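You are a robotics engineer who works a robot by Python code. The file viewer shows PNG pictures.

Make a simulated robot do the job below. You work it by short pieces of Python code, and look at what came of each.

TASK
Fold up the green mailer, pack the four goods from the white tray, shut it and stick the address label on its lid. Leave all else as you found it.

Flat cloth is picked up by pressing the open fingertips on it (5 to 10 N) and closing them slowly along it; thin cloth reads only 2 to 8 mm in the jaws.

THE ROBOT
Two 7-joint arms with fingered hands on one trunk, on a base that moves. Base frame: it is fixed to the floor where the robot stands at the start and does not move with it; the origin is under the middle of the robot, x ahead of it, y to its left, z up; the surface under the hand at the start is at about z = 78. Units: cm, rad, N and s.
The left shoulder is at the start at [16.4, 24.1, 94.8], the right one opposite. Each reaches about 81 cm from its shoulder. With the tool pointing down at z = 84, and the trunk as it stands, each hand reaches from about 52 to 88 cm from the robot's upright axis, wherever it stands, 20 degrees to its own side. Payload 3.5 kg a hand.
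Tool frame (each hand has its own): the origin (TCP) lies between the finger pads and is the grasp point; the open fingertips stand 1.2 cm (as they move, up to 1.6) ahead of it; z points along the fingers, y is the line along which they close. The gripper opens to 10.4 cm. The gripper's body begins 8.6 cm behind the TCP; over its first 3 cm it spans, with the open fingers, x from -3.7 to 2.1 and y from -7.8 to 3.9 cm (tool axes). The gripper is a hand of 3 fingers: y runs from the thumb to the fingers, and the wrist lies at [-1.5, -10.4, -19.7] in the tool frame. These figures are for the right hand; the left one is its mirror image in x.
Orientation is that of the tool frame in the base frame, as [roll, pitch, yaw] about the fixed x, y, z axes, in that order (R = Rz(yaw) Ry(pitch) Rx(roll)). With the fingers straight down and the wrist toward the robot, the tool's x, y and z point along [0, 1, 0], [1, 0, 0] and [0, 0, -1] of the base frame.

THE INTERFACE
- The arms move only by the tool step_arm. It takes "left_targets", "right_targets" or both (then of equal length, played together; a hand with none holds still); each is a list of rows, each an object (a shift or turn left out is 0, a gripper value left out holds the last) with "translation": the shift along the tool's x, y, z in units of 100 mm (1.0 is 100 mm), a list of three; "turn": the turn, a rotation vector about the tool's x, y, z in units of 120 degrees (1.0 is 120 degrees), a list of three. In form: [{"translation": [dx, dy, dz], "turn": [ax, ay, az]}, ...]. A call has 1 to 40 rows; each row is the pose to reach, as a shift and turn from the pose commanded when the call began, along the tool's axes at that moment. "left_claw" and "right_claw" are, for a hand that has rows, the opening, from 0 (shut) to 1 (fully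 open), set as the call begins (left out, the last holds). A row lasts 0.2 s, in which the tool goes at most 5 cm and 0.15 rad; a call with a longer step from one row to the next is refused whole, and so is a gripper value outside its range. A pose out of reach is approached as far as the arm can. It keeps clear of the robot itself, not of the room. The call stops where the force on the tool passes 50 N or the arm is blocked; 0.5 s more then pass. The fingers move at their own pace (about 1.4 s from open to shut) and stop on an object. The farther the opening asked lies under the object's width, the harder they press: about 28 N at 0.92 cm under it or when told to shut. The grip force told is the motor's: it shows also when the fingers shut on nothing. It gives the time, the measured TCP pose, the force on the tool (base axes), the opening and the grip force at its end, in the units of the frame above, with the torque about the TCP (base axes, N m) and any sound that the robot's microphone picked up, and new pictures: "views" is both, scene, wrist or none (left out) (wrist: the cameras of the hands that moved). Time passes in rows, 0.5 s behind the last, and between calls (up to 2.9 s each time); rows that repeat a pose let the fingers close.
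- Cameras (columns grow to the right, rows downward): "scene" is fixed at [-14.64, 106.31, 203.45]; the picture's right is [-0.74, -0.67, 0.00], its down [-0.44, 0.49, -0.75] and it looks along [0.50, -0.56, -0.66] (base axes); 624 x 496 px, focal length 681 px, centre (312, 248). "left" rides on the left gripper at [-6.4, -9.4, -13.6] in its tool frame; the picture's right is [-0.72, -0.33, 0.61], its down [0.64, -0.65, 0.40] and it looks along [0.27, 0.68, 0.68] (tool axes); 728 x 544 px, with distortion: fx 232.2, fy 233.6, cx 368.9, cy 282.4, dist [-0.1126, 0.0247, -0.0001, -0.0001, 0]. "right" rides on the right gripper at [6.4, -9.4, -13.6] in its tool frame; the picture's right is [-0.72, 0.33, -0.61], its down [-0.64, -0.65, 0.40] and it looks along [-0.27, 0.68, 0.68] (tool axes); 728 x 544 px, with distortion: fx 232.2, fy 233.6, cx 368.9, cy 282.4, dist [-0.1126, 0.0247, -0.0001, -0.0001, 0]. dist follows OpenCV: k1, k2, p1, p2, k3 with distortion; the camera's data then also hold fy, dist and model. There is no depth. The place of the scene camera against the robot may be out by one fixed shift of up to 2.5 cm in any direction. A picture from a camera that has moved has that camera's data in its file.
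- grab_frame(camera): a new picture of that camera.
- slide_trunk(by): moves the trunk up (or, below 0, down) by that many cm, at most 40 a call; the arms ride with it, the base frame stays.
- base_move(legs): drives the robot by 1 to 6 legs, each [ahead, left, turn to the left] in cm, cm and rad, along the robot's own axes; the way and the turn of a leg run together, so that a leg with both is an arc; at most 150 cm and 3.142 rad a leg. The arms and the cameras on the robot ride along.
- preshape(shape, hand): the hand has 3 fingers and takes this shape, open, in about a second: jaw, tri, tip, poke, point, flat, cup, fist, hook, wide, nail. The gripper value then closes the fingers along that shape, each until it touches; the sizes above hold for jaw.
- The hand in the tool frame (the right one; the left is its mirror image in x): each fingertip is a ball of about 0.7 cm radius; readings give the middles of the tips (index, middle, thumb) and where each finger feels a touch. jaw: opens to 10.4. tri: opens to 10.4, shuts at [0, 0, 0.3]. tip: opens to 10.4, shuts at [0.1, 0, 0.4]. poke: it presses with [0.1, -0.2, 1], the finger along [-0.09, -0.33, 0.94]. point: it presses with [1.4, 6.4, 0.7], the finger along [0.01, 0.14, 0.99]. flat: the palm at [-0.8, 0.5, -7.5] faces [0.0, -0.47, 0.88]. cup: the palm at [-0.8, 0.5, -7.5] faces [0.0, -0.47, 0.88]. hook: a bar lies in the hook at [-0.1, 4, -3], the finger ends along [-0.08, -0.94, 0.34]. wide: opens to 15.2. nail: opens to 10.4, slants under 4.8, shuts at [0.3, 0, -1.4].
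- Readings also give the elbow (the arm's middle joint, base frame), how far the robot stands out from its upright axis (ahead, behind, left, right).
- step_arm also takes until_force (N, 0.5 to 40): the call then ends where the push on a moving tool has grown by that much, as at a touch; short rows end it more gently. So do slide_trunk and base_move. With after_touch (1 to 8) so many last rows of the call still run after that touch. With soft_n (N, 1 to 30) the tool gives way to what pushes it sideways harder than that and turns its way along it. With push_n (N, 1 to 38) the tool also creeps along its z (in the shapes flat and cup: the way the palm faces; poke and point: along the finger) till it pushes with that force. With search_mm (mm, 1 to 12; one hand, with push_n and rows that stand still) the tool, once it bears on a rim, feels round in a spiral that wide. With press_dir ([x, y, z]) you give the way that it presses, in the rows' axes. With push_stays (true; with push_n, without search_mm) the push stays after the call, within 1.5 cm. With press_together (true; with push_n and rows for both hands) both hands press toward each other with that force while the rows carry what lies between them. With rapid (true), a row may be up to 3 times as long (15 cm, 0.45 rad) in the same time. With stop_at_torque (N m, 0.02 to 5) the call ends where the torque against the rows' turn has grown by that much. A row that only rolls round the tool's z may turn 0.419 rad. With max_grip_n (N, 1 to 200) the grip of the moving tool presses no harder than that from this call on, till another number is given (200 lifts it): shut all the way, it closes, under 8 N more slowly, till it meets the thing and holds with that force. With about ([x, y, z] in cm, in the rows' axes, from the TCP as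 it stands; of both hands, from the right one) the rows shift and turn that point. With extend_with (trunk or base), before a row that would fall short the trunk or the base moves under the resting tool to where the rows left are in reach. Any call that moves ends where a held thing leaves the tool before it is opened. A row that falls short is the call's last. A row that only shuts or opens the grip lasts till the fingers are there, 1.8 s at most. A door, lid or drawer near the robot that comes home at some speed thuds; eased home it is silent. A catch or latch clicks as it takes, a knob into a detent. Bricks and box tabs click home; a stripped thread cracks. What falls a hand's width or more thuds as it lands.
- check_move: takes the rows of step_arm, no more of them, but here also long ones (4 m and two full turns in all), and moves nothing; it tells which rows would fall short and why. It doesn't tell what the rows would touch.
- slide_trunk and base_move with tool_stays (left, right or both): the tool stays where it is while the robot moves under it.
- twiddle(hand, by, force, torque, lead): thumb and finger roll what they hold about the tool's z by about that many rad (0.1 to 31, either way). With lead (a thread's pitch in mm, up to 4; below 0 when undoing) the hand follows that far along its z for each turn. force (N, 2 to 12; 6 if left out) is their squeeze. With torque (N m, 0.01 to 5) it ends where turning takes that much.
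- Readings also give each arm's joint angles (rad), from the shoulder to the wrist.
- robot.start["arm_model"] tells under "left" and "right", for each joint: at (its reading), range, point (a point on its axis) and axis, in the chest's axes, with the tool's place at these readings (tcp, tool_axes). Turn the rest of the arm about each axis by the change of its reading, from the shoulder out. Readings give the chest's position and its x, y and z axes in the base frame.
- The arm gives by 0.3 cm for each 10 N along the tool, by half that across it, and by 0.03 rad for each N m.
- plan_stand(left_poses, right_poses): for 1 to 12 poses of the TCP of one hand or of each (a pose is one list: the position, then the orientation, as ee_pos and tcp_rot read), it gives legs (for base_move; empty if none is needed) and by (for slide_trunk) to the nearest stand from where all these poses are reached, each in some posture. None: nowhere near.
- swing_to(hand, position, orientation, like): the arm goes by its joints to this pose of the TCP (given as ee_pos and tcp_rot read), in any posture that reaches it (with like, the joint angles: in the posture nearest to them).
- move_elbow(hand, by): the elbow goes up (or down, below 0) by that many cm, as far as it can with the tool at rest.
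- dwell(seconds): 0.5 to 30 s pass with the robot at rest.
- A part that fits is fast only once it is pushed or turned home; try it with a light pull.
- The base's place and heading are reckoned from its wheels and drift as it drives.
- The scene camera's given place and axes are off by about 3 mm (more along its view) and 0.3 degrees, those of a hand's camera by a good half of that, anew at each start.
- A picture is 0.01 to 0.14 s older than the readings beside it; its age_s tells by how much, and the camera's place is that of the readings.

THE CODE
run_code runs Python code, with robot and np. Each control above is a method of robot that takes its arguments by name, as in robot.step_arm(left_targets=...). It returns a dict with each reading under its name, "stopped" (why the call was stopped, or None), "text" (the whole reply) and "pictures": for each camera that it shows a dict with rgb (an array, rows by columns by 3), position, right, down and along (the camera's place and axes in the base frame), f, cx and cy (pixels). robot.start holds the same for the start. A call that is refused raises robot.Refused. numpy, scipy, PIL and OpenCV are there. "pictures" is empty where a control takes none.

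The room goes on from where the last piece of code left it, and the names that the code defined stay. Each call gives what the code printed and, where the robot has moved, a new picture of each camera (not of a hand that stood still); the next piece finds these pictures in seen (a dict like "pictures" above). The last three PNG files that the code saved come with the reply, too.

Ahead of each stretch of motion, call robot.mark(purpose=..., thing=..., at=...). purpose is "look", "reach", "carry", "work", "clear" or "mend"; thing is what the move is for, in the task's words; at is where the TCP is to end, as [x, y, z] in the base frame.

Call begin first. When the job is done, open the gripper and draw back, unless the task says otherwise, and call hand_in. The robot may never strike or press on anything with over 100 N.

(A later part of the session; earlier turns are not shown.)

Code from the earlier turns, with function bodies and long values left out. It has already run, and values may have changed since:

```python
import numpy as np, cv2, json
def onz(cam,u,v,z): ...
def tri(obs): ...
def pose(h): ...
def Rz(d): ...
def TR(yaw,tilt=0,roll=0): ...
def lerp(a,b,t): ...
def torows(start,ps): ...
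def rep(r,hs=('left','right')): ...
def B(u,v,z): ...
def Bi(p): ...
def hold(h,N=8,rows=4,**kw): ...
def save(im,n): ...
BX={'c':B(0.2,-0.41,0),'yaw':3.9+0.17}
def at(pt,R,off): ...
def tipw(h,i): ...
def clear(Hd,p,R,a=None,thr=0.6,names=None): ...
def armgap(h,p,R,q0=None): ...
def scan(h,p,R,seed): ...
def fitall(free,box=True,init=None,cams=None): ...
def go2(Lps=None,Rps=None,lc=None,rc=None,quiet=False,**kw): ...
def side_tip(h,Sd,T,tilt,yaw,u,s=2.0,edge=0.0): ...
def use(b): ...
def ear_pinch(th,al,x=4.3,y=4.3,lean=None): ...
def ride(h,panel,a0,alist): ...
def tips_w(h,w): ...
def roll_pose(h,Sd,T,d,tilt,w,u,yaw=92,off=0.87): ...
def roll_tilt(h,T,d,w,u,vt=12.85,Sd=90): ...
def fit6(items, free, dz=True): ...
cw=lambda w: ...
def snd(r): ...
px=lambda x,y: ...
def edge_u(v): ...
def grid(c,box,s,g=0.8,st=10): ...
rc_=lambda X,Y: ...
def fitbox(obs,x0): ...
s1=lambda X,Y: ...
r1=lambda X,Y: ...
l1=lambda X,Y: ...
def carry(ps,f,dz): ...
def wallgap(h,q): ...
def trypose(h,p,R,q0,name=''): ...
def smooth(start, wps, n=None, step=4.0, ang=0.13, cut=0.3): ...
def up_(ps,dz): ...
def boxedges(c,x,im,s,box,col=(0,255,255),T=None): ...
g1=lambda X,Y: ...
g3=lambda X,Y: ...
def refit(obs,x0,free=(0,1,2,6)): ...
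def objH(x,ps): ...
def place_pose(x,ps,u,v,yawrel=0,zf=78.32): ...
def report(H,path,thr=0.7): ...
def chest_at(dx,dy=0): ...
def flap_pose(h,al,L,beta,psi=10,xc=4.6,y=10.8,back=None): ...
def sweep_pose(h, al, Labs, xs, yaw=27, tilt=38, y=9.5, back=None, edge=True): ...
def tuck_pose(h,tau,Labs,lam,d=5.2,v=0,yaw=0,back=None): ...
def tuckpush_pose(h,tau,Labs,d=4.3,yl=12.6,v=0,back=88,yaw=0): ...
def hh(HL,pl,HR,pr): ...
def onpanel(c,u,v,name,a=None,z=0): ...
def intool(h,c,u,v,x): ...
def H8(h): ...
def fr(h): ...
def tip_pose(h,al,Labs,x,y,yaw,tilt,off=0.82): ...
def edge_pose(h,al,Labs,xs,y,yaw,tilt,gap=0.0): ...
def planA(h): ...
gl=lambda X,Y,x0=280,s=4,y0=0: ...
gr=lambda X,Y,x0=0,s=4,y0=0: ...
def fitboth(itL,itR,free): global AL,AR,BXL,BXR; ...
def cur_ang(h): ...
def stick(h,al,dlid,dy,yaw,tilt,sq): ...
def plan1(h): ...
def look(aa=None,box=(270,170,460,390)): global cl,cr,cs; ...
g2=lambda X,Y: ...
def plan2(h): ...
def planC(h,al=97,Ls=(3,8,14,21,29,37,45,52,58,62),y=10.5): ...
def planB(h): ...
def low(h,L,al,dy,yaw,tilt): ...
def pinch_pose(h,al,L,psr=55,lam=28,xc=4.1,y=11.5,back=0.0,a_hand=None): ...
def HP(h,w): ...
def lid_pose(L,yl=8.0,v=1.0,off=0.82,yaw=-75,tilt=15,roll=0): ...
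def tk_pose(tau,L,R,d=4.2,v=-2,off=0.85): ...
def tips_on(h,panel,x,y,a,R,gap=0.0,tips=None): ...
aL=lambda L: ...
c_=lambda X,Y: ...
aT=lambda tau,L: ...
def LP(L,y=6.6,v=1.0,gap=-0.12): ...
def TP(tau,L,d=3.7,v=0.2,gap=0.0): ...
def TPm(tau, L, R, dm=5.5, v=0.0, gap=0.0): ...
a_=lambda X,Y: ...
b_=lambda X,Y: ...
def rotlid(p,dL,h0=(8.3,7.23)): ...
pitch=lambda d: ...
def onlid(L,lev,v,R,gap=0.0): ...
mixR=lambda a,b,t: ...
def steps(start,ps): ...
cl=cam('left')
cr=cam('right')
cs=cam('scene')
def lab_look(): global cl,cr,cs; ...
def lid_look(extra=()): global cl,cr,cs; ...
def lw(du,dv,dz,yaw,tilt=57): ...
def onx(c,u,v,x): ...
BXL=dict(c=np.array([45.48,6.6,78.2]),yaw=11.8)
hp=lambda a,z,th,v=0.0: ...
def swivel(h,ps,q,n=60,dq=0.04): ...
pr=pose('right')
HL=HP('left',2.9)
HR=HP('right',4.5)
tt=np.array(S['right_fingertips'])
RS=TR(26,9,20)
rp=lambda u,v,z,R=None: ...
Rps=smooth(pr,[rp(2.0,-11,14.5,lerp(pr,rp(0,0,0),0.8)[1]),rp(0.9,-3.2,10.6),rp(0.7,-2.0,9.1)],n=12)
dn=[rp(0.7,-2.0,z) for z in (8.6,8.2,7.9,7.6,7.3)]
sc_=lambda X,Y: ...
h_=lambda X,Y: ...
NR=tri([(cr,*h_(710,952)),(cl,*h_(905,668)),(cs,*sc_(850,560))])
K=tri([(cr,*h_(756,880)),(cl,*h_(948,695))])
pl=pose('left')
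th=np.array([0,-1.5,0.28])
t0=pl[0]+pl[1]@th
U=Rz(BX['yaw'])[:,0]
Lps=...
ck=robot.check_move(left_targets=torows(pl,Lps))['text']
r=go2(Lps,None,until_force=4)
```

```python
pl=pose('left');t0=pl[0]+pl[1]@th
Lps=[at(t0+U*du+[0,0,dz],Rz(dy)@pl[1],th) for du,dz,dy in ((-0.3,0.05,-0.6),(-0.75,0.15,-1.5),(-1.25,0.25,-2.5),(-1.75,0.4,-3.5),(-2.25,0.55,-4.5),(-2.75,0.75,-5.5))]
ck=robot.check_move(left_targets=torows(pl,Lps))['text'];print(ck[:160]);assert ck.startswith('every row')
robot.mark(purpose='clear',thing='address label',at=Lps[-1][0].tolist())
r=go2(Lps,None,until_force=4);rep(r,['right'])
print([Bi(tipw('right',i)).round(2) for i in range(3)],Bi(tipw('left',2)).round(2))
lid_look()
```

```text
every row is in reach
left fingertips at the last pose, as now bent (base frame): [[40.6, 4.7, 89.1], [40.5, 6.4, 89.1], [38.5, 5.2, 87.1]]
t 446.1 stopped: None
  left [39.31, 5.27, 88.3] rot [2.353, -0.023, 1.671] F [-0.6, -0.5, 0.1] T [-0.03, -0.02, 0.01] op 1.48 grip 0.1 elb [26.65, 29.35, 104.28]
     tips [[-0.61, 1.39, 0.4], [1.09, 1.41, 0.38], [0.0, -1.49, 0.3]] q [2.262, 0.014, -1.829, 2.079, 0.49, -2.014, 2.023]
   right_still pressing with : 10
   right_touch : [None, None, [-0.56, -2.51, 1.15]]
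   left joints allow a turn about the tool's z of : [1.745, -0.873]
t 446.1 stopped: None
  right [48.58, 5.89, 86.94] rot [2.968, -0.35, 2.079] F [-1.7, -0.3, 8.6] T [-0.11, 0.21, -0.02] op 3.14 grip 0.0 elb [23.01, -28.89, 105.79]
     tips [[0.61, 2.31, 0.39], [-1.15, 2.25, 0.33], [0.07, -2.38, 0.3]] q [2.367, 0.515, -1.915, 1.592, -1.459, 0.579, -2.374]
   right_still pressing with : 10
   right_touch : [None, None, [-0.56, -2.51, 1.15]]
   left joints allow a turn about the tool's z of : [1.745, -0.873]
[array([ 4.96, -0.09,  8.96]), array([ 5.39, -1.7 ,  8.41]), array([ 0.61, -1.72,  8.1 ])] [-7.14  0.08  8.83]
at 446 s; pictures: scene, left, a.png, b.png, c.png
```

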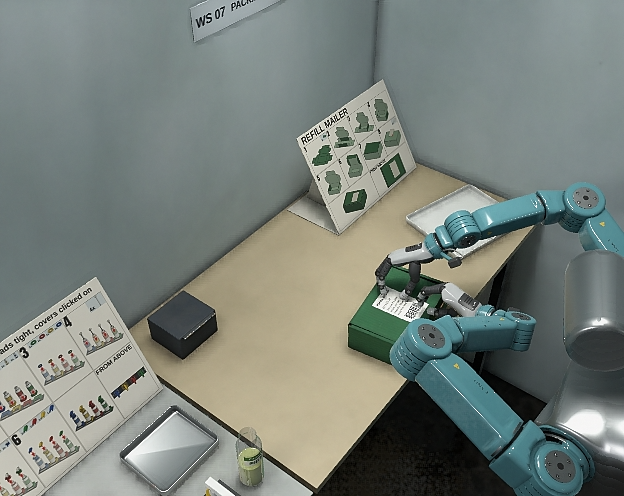

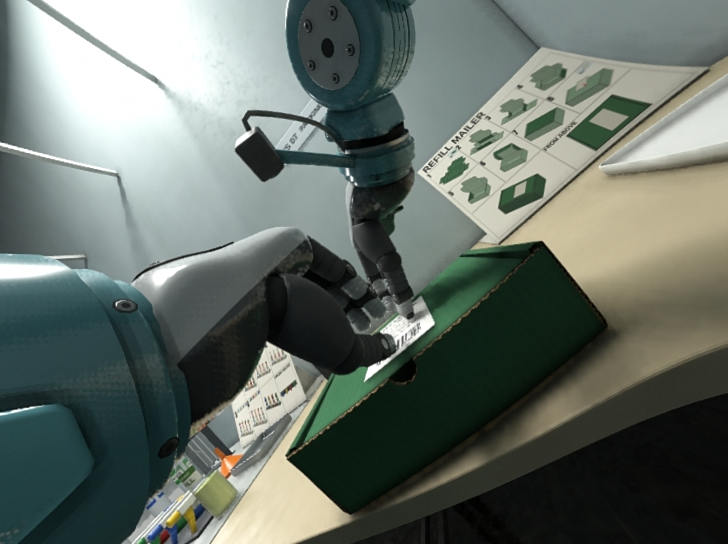

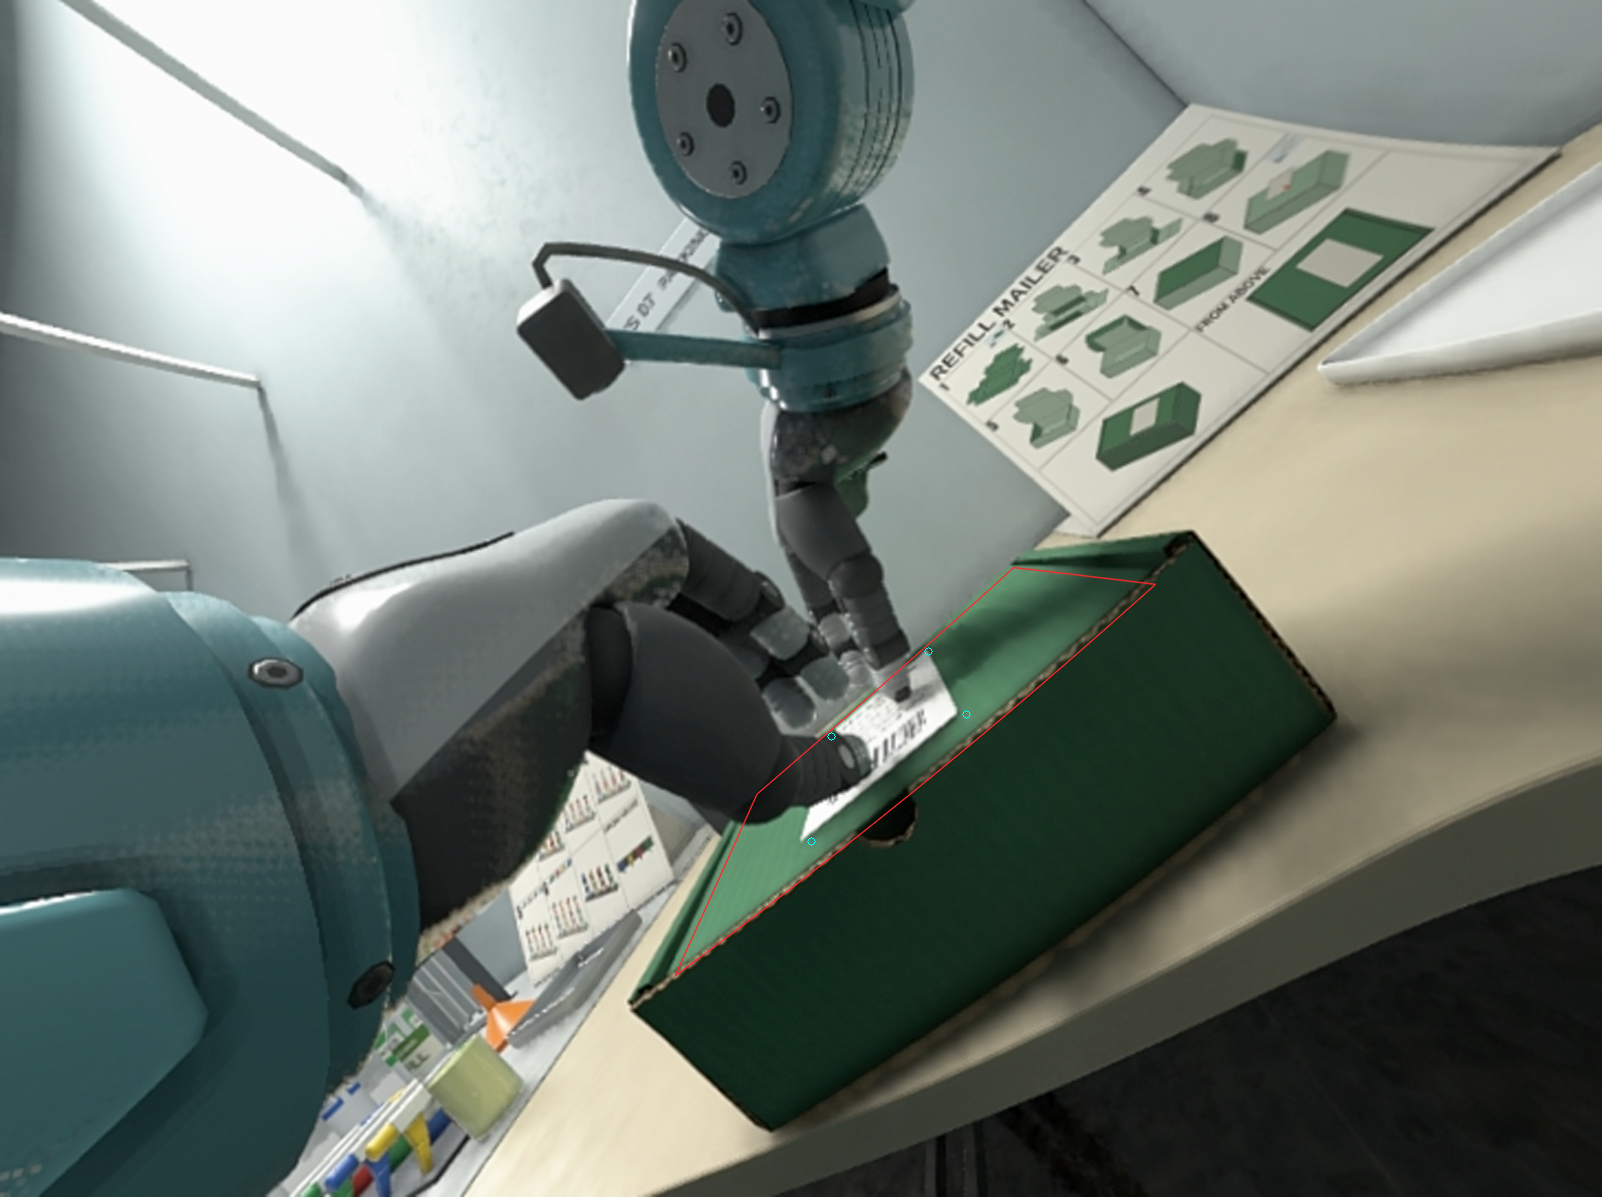

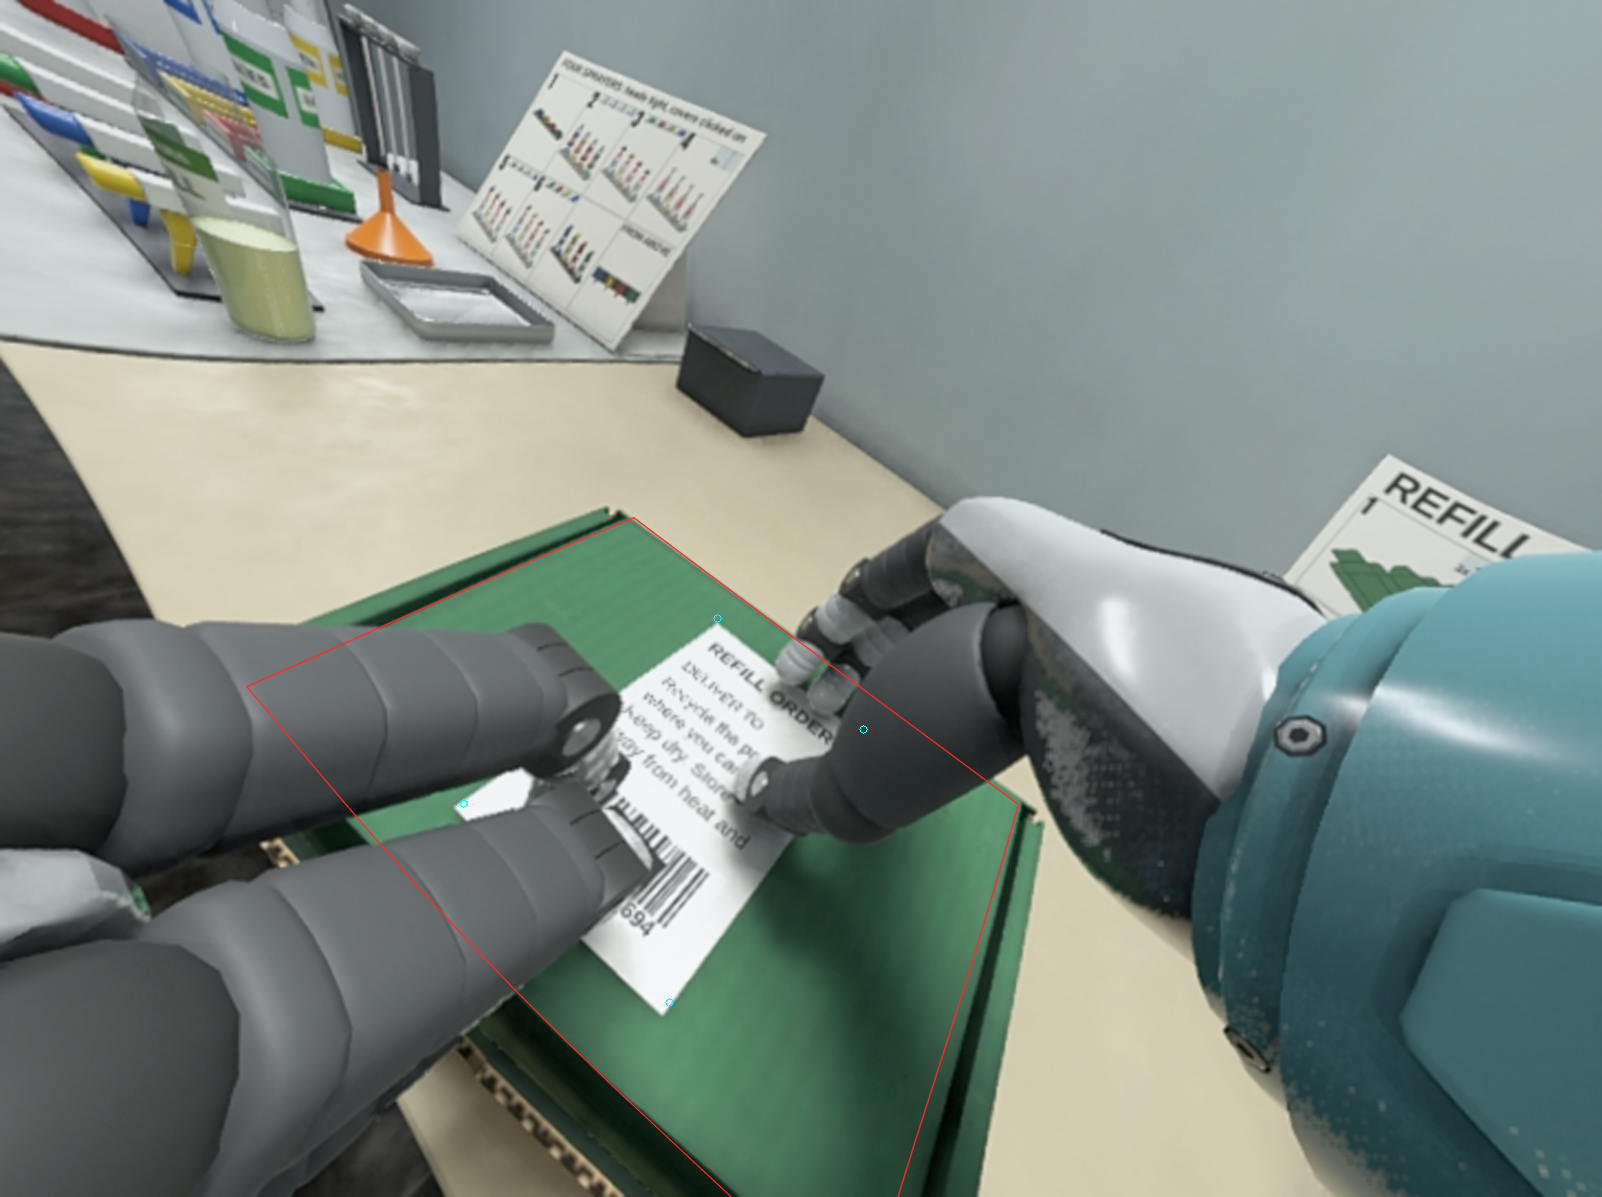

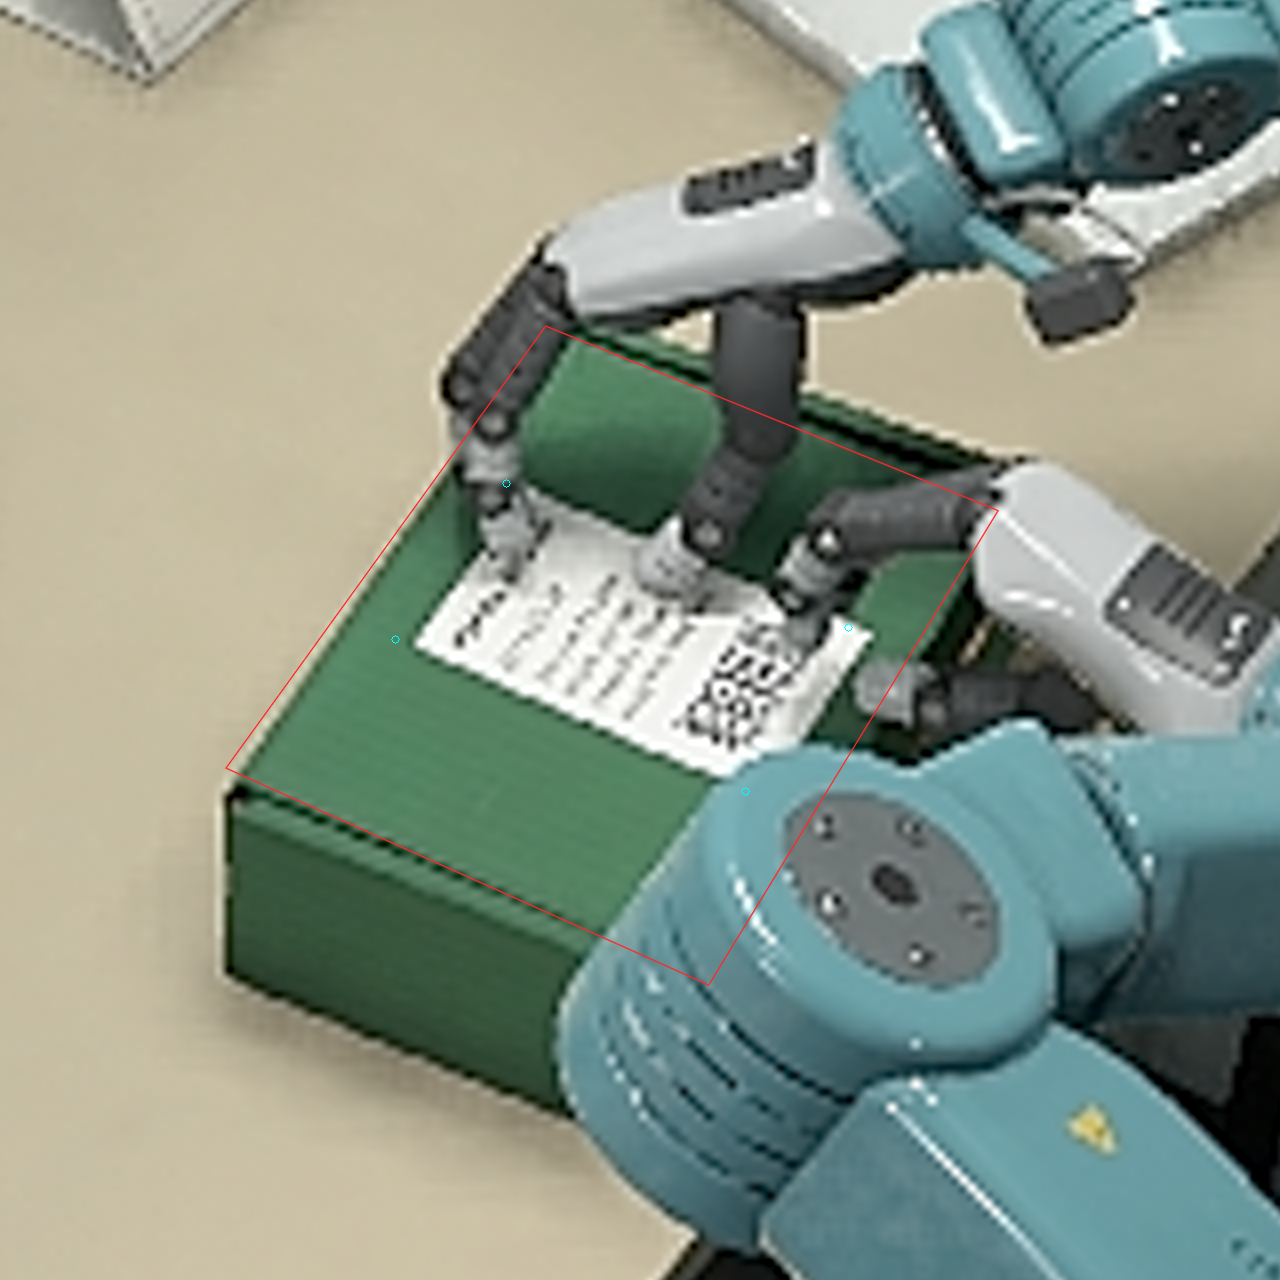

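```python
use(BXL);pl=pose('left');pr=pose('right');b0=Bi(pl[0])
rest=(np.array([47,34,97.]),TR(-8,35))
Lps=smooth(pl,[(B(b0[0]-0.3,3.5,b0[2]+1.0),Rz(-3)@pl[1]),(B(-3.5,14,14.0),lerp(pl,rest,0.6)[1]),rest],n=12)
print(steps(pl,Lps),[round(float(hh(HL,a,HR,pr)),1) for a in Lps],[c for c in [clear(HL,*a,thr=1.0,names=['lid','front','t1L','sL']) for a in Lps] if c],armgap('left',*rest))
ck=robot.check_move(left_targets=torows(pl,Lps))['text'];print(ck[:200]);assert ck.startswith('every row')
assert min(hh(HL,a,HR,pr) for a in Lps)>1.5
robot.mark(purpose='clear',thing='address label',at=rest[0].tolist())
r=go2(Lps,None)
def wipe(pts,N=10,step=0.65):
    p0,R=pose('right');t0=Bi(p0+R@tt[2]);P=[t0[:2]]+[np.array(x,float) for x in pts]
    for _ in range(2):   # round the corners
        Q=[P[0]]
        for i in range(len(P)-1):
            d=P[i+1]-P[i];c=min(0.25,0.6/np.linalg.norm(d))
            if i>0:Q.append(P[i]+d*c)
            if i<len(P)-2:Q.append(P[i+1]-d*c)
        P=Q+[P[-1]]
    P=np.array(P);C=np.r_[0,np.cumsum(np.linalg.norm(np.diff(P,axis=0),axis=1))];n=int(np.ceil(C[-1]/step));s=np.linspace(0,C[-1],n+1)[1:]
    ps=[at(B(u,v,t0[2]+(u-t0[0])*0.035),R,tt[2]) for u,v in zip(np.interp(s,C,P[:,0]),np.interp(s,C,P[:,1]))]
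    ck=robot.check_move(right_targets=torows((p0,R),ps))['text'];assert ck.startswith('every row'),ck
    robot.mark(purpose='work',thing='address label',at=ps[-1][0].tolist())
    r=go2(None,ps,push_n=N,press_dir=(R.T@[0,0,-1]).tolist(),push_stays=True);print([Bi(tipw('right',i)).round(2) for i in range(3)]);return r
r=wipe([(5.0,-2.0),(5.0,2.0)])
lid_look()
```

```text
(np.float64(3.06), 0.038) [2.9, 4.4, 6.8, 9.4, 12.2, 15.0, 16.6, 18.3, 20.2, 22.3, 24.1, 25.0] [] ik 0.0 el [  9.  59. 103.] wr [ 28.  38. 107.] bottle 23.5
every row is in reach
left fingertips at the last pose, as now bent (base frame): [[48.4, 33.1, 97.6], [48.6, 34.8, 97.6], [46.1, 34.0, 96.0]]
t 448.9 stopped: None
  left [47.11, 33.96, 97.23] rot [2.529, -0.002, 1.426] F [0.4, 0.1, -0.4] T [-0.03, 0.01, 0.0] op 1.48 grip 0.2 elb [9.39, 58.88, 102.85]
     tips [[-0.61, 1.39, 0.4], [1.09, 1.41, 0.38], [0.0, -1.49, 0.3]] q [2.51, 1.199, -1.808, 2.138, 0.829, -0.904, 1.131]
   right_still pressing with : 10
   right_touch : [None, None, [-0.63, -2.41, 1.11]]
   left joints allow a turn about the tool's z of : [0.524, -2.094]
t 452.0 stopped: None
  right [52.19, 10.29, 87.1] rot [2.969, -0.343, 2.078] F [2.2, -3.6, 10.4] T [-0.17, 0.18, 0.12] op 3.08 grip 0.2 elb [25.06, -23.46, 104.73]
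     tips [[0.61, 2.31, 0.39], [-1.15, 2.25, 0.33], [0.03, -2.3, 0.35]] q [2.281, 0.33, -1.85, 1.325, -1.395, 0.62, -2.484]
   right_still pressing with : 10
   right_touch : [None, None, [-0.51, -2.53, 1.16]]
   right joints allow a turn about the tool's z of : [1.571, -0.175]
[array([9.39, 3.48, 9.12]), array([9.82, 1.86, 8.57]), array([5.13, 1.85, 8.21])]
at 452 s; pictures: scene, right, left, a.png, b.png, c.png
```

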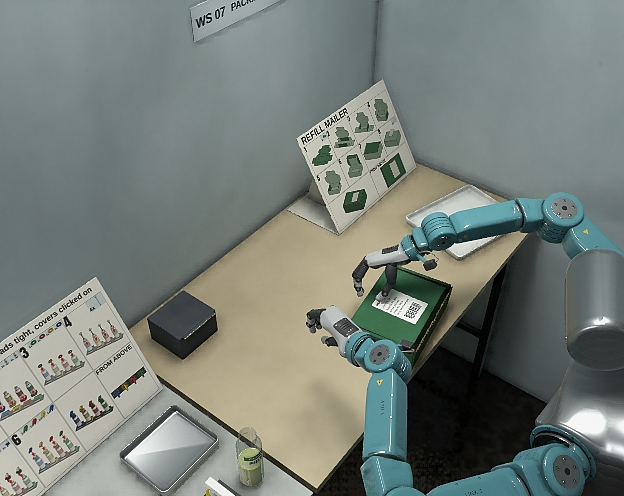

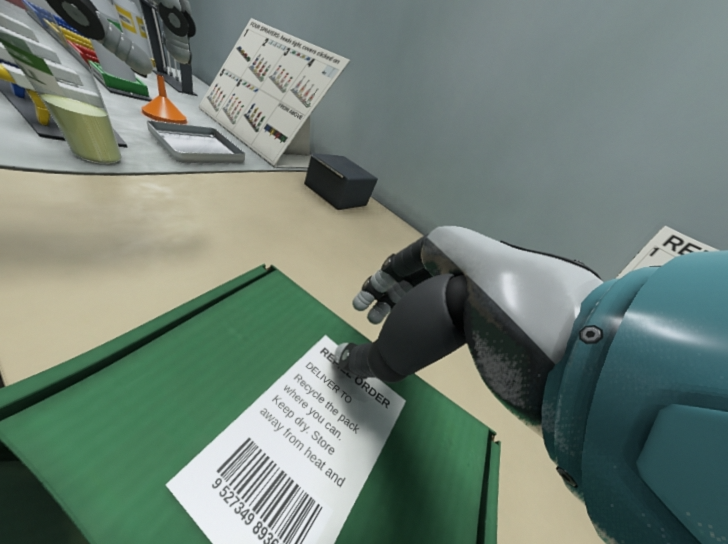

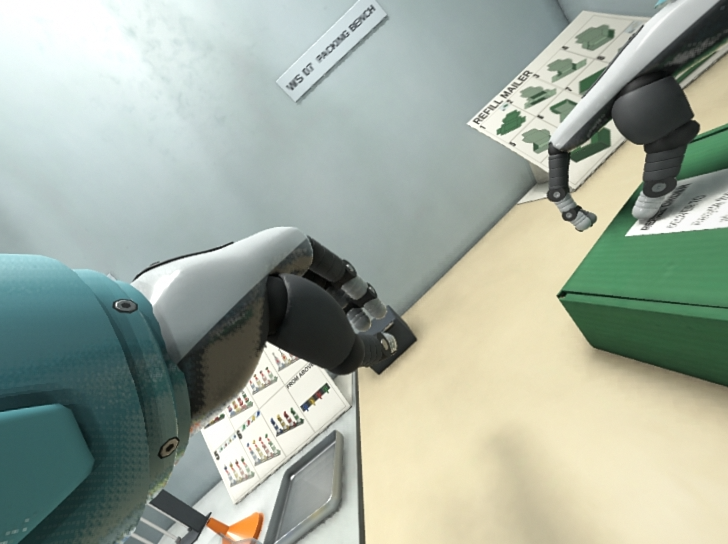

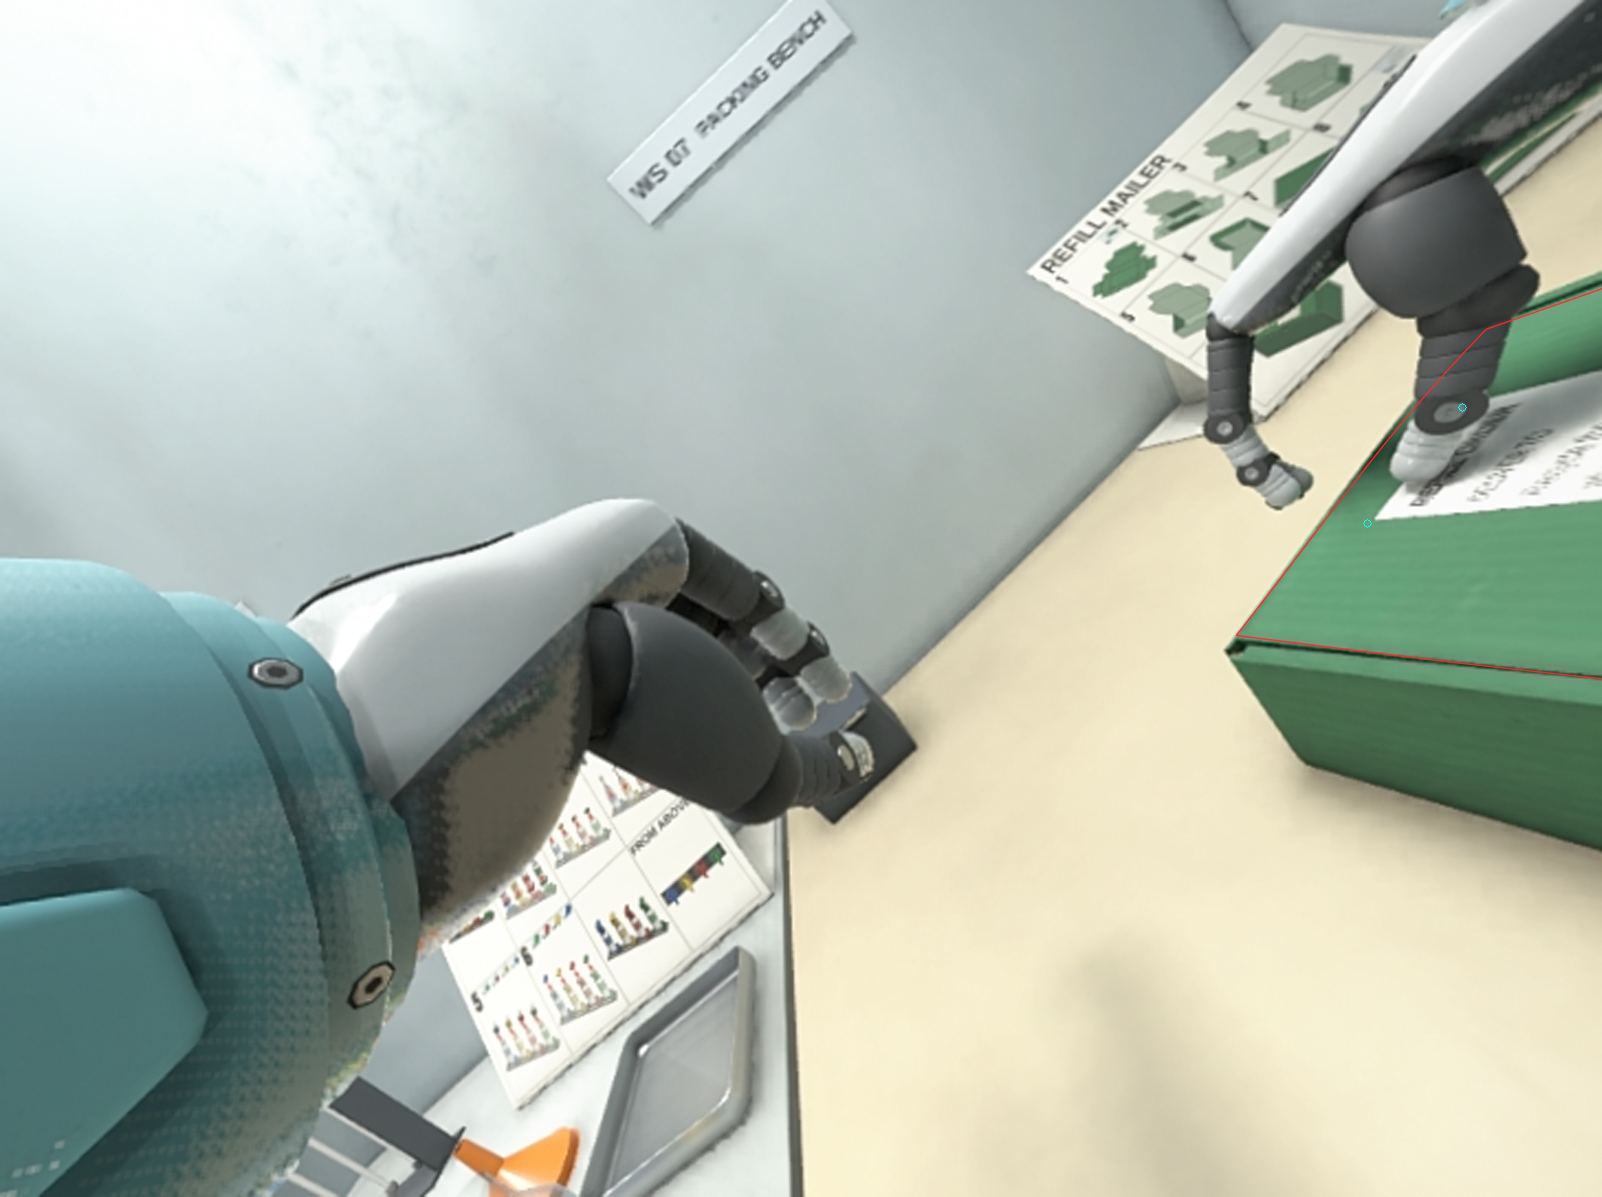

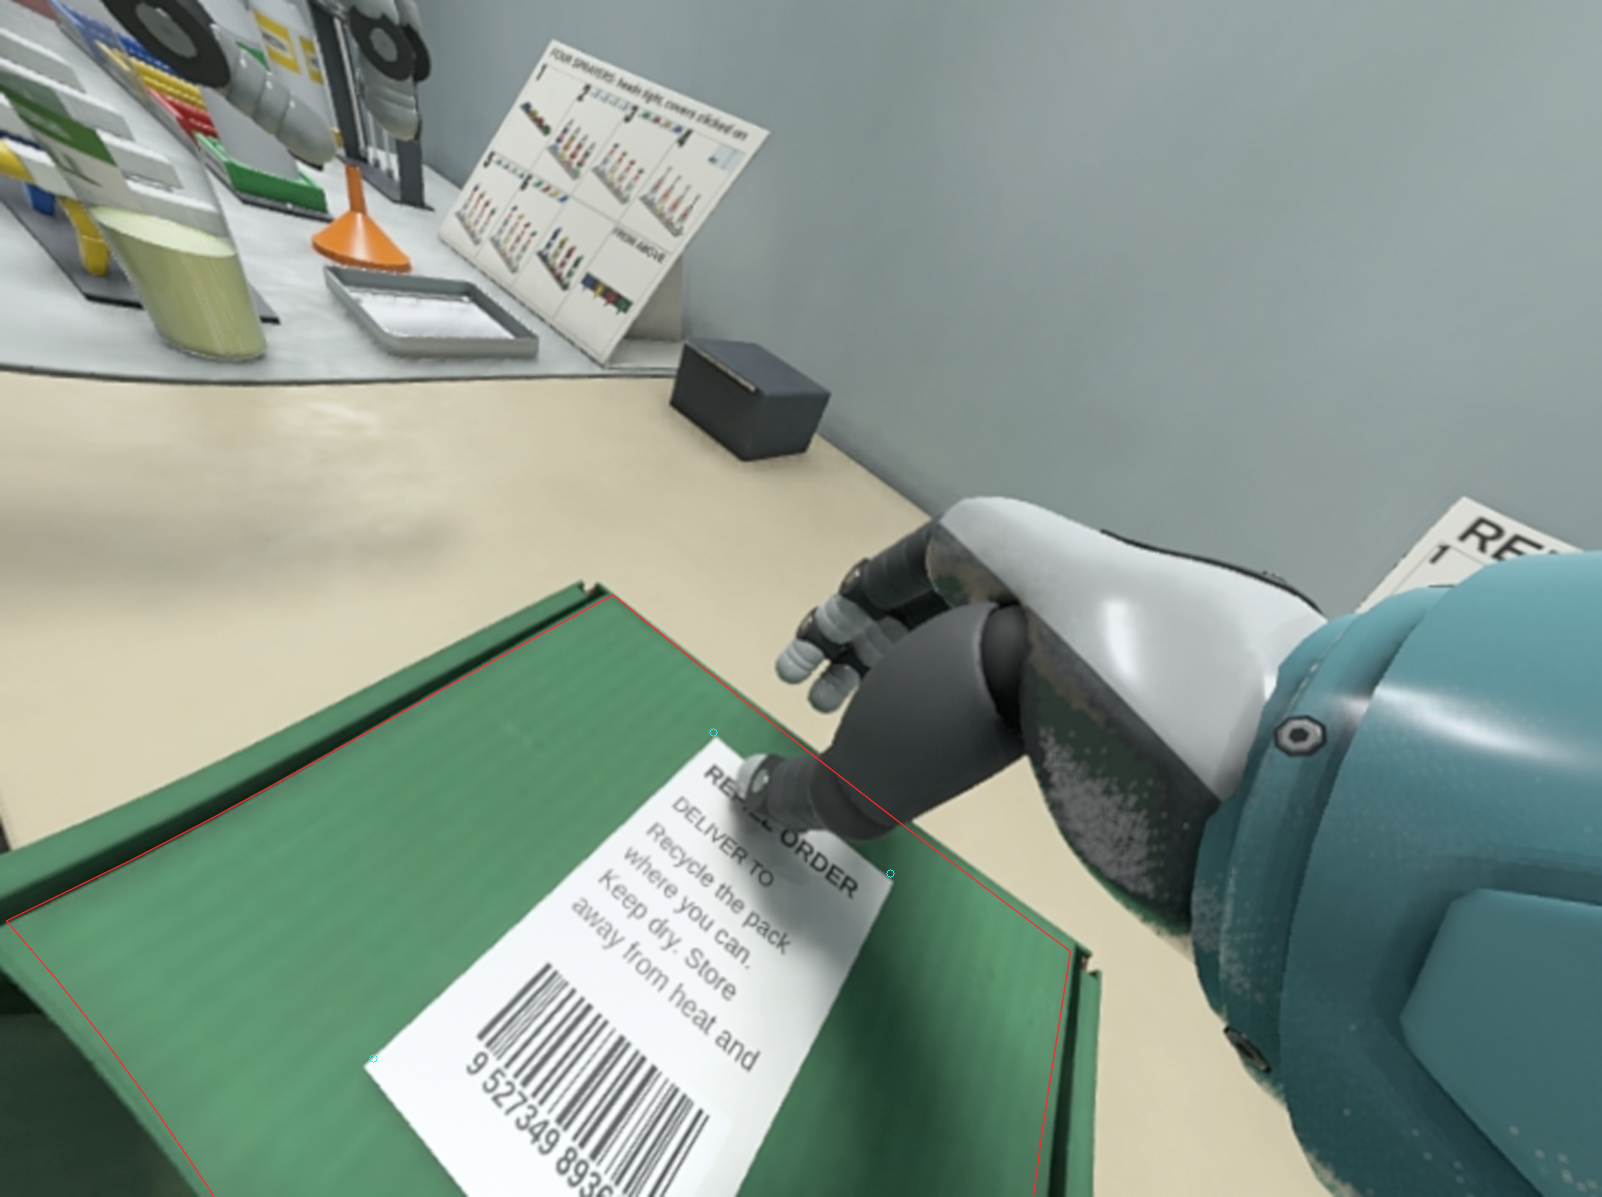

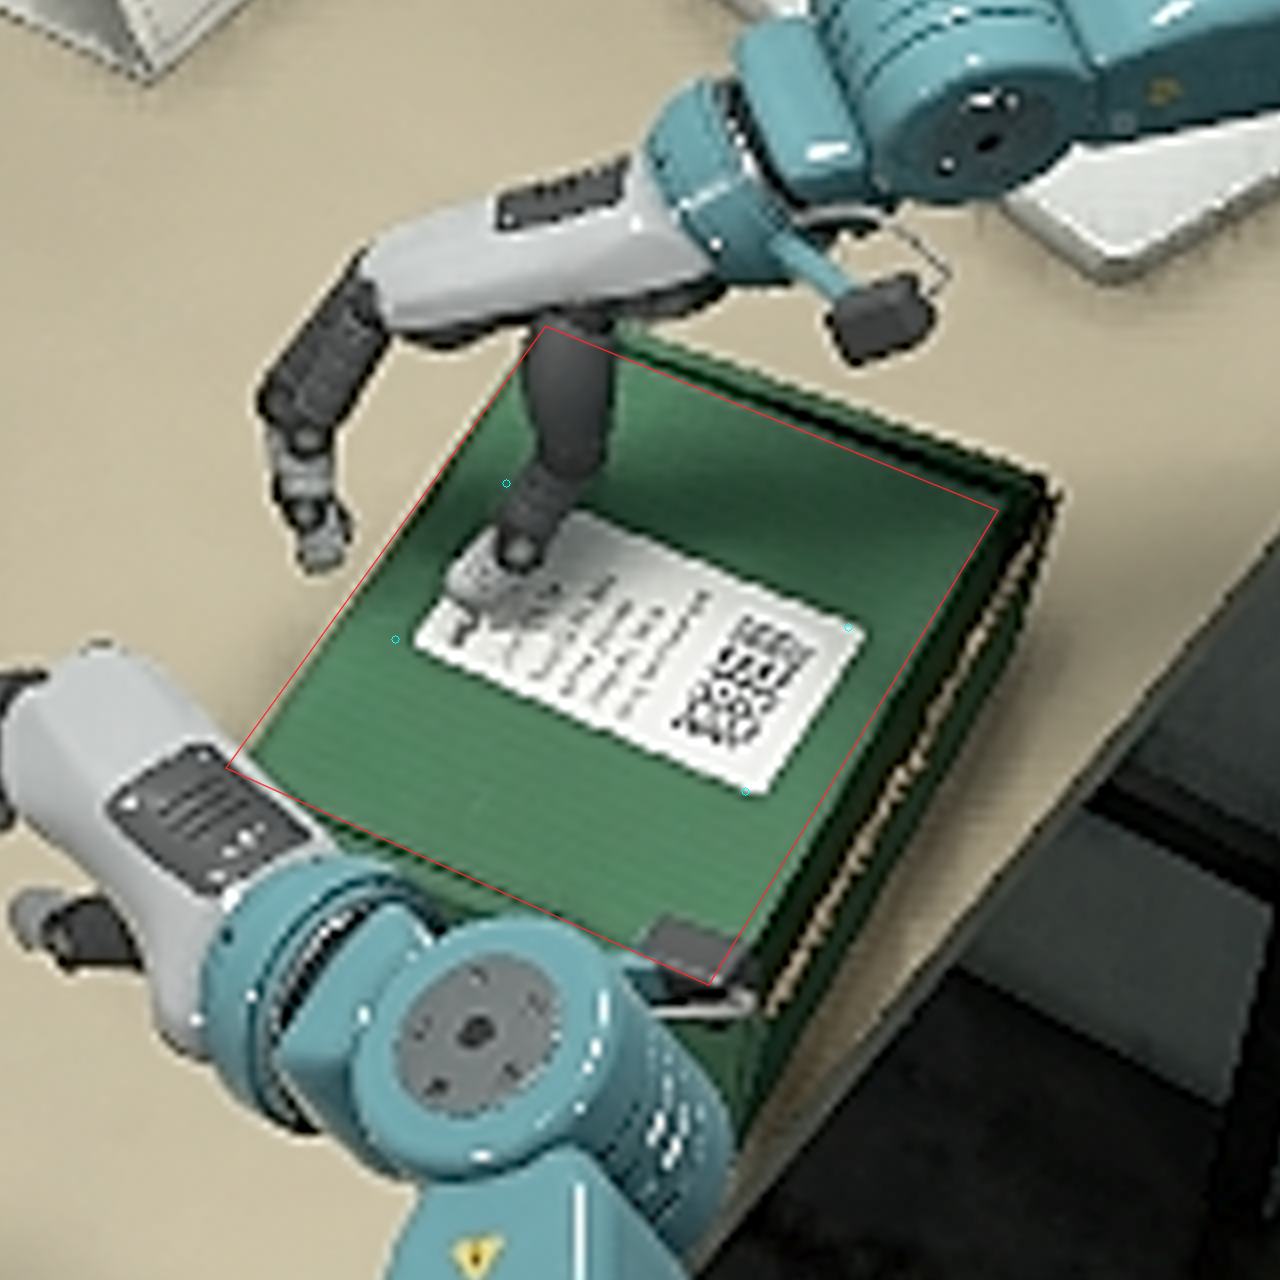

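```python
r=wipe([(0.4,2.0)],N=9)
lid_look()
```

```text
t 454.0 stopped: None
  right [47.56, 9.86, 87.06] rot [2.964, -0.344, 2.081] F [4.6, 1.6, 10.5] T [-0.12, 0.16, 0.02] op 3.11 grip 0.0 elb [23.52, -26.34, 106.73]
     tips [[0.61, 2.31, 0.39], [-1.15, 2.25, 0.33], [-0.14, -2.33, 0.3]] q [2.37, 0.422, -1.92, 1.595, -1.569, 0.569, -2.208]
   right_still pressing with : 9
   right_touch : [None, None, [-0.68, -2.4, 1.05]]
   right joints allow a turn about the tool's z of : [1.92, -0.349]
[array([4.77, 4.01, 9.09]), array([5.2 , 2.39, 8.54]), array([0.53, 2.2 , 8.15])]
at 454 s; pictures: scene, right, a.png, b.png, c.png
```

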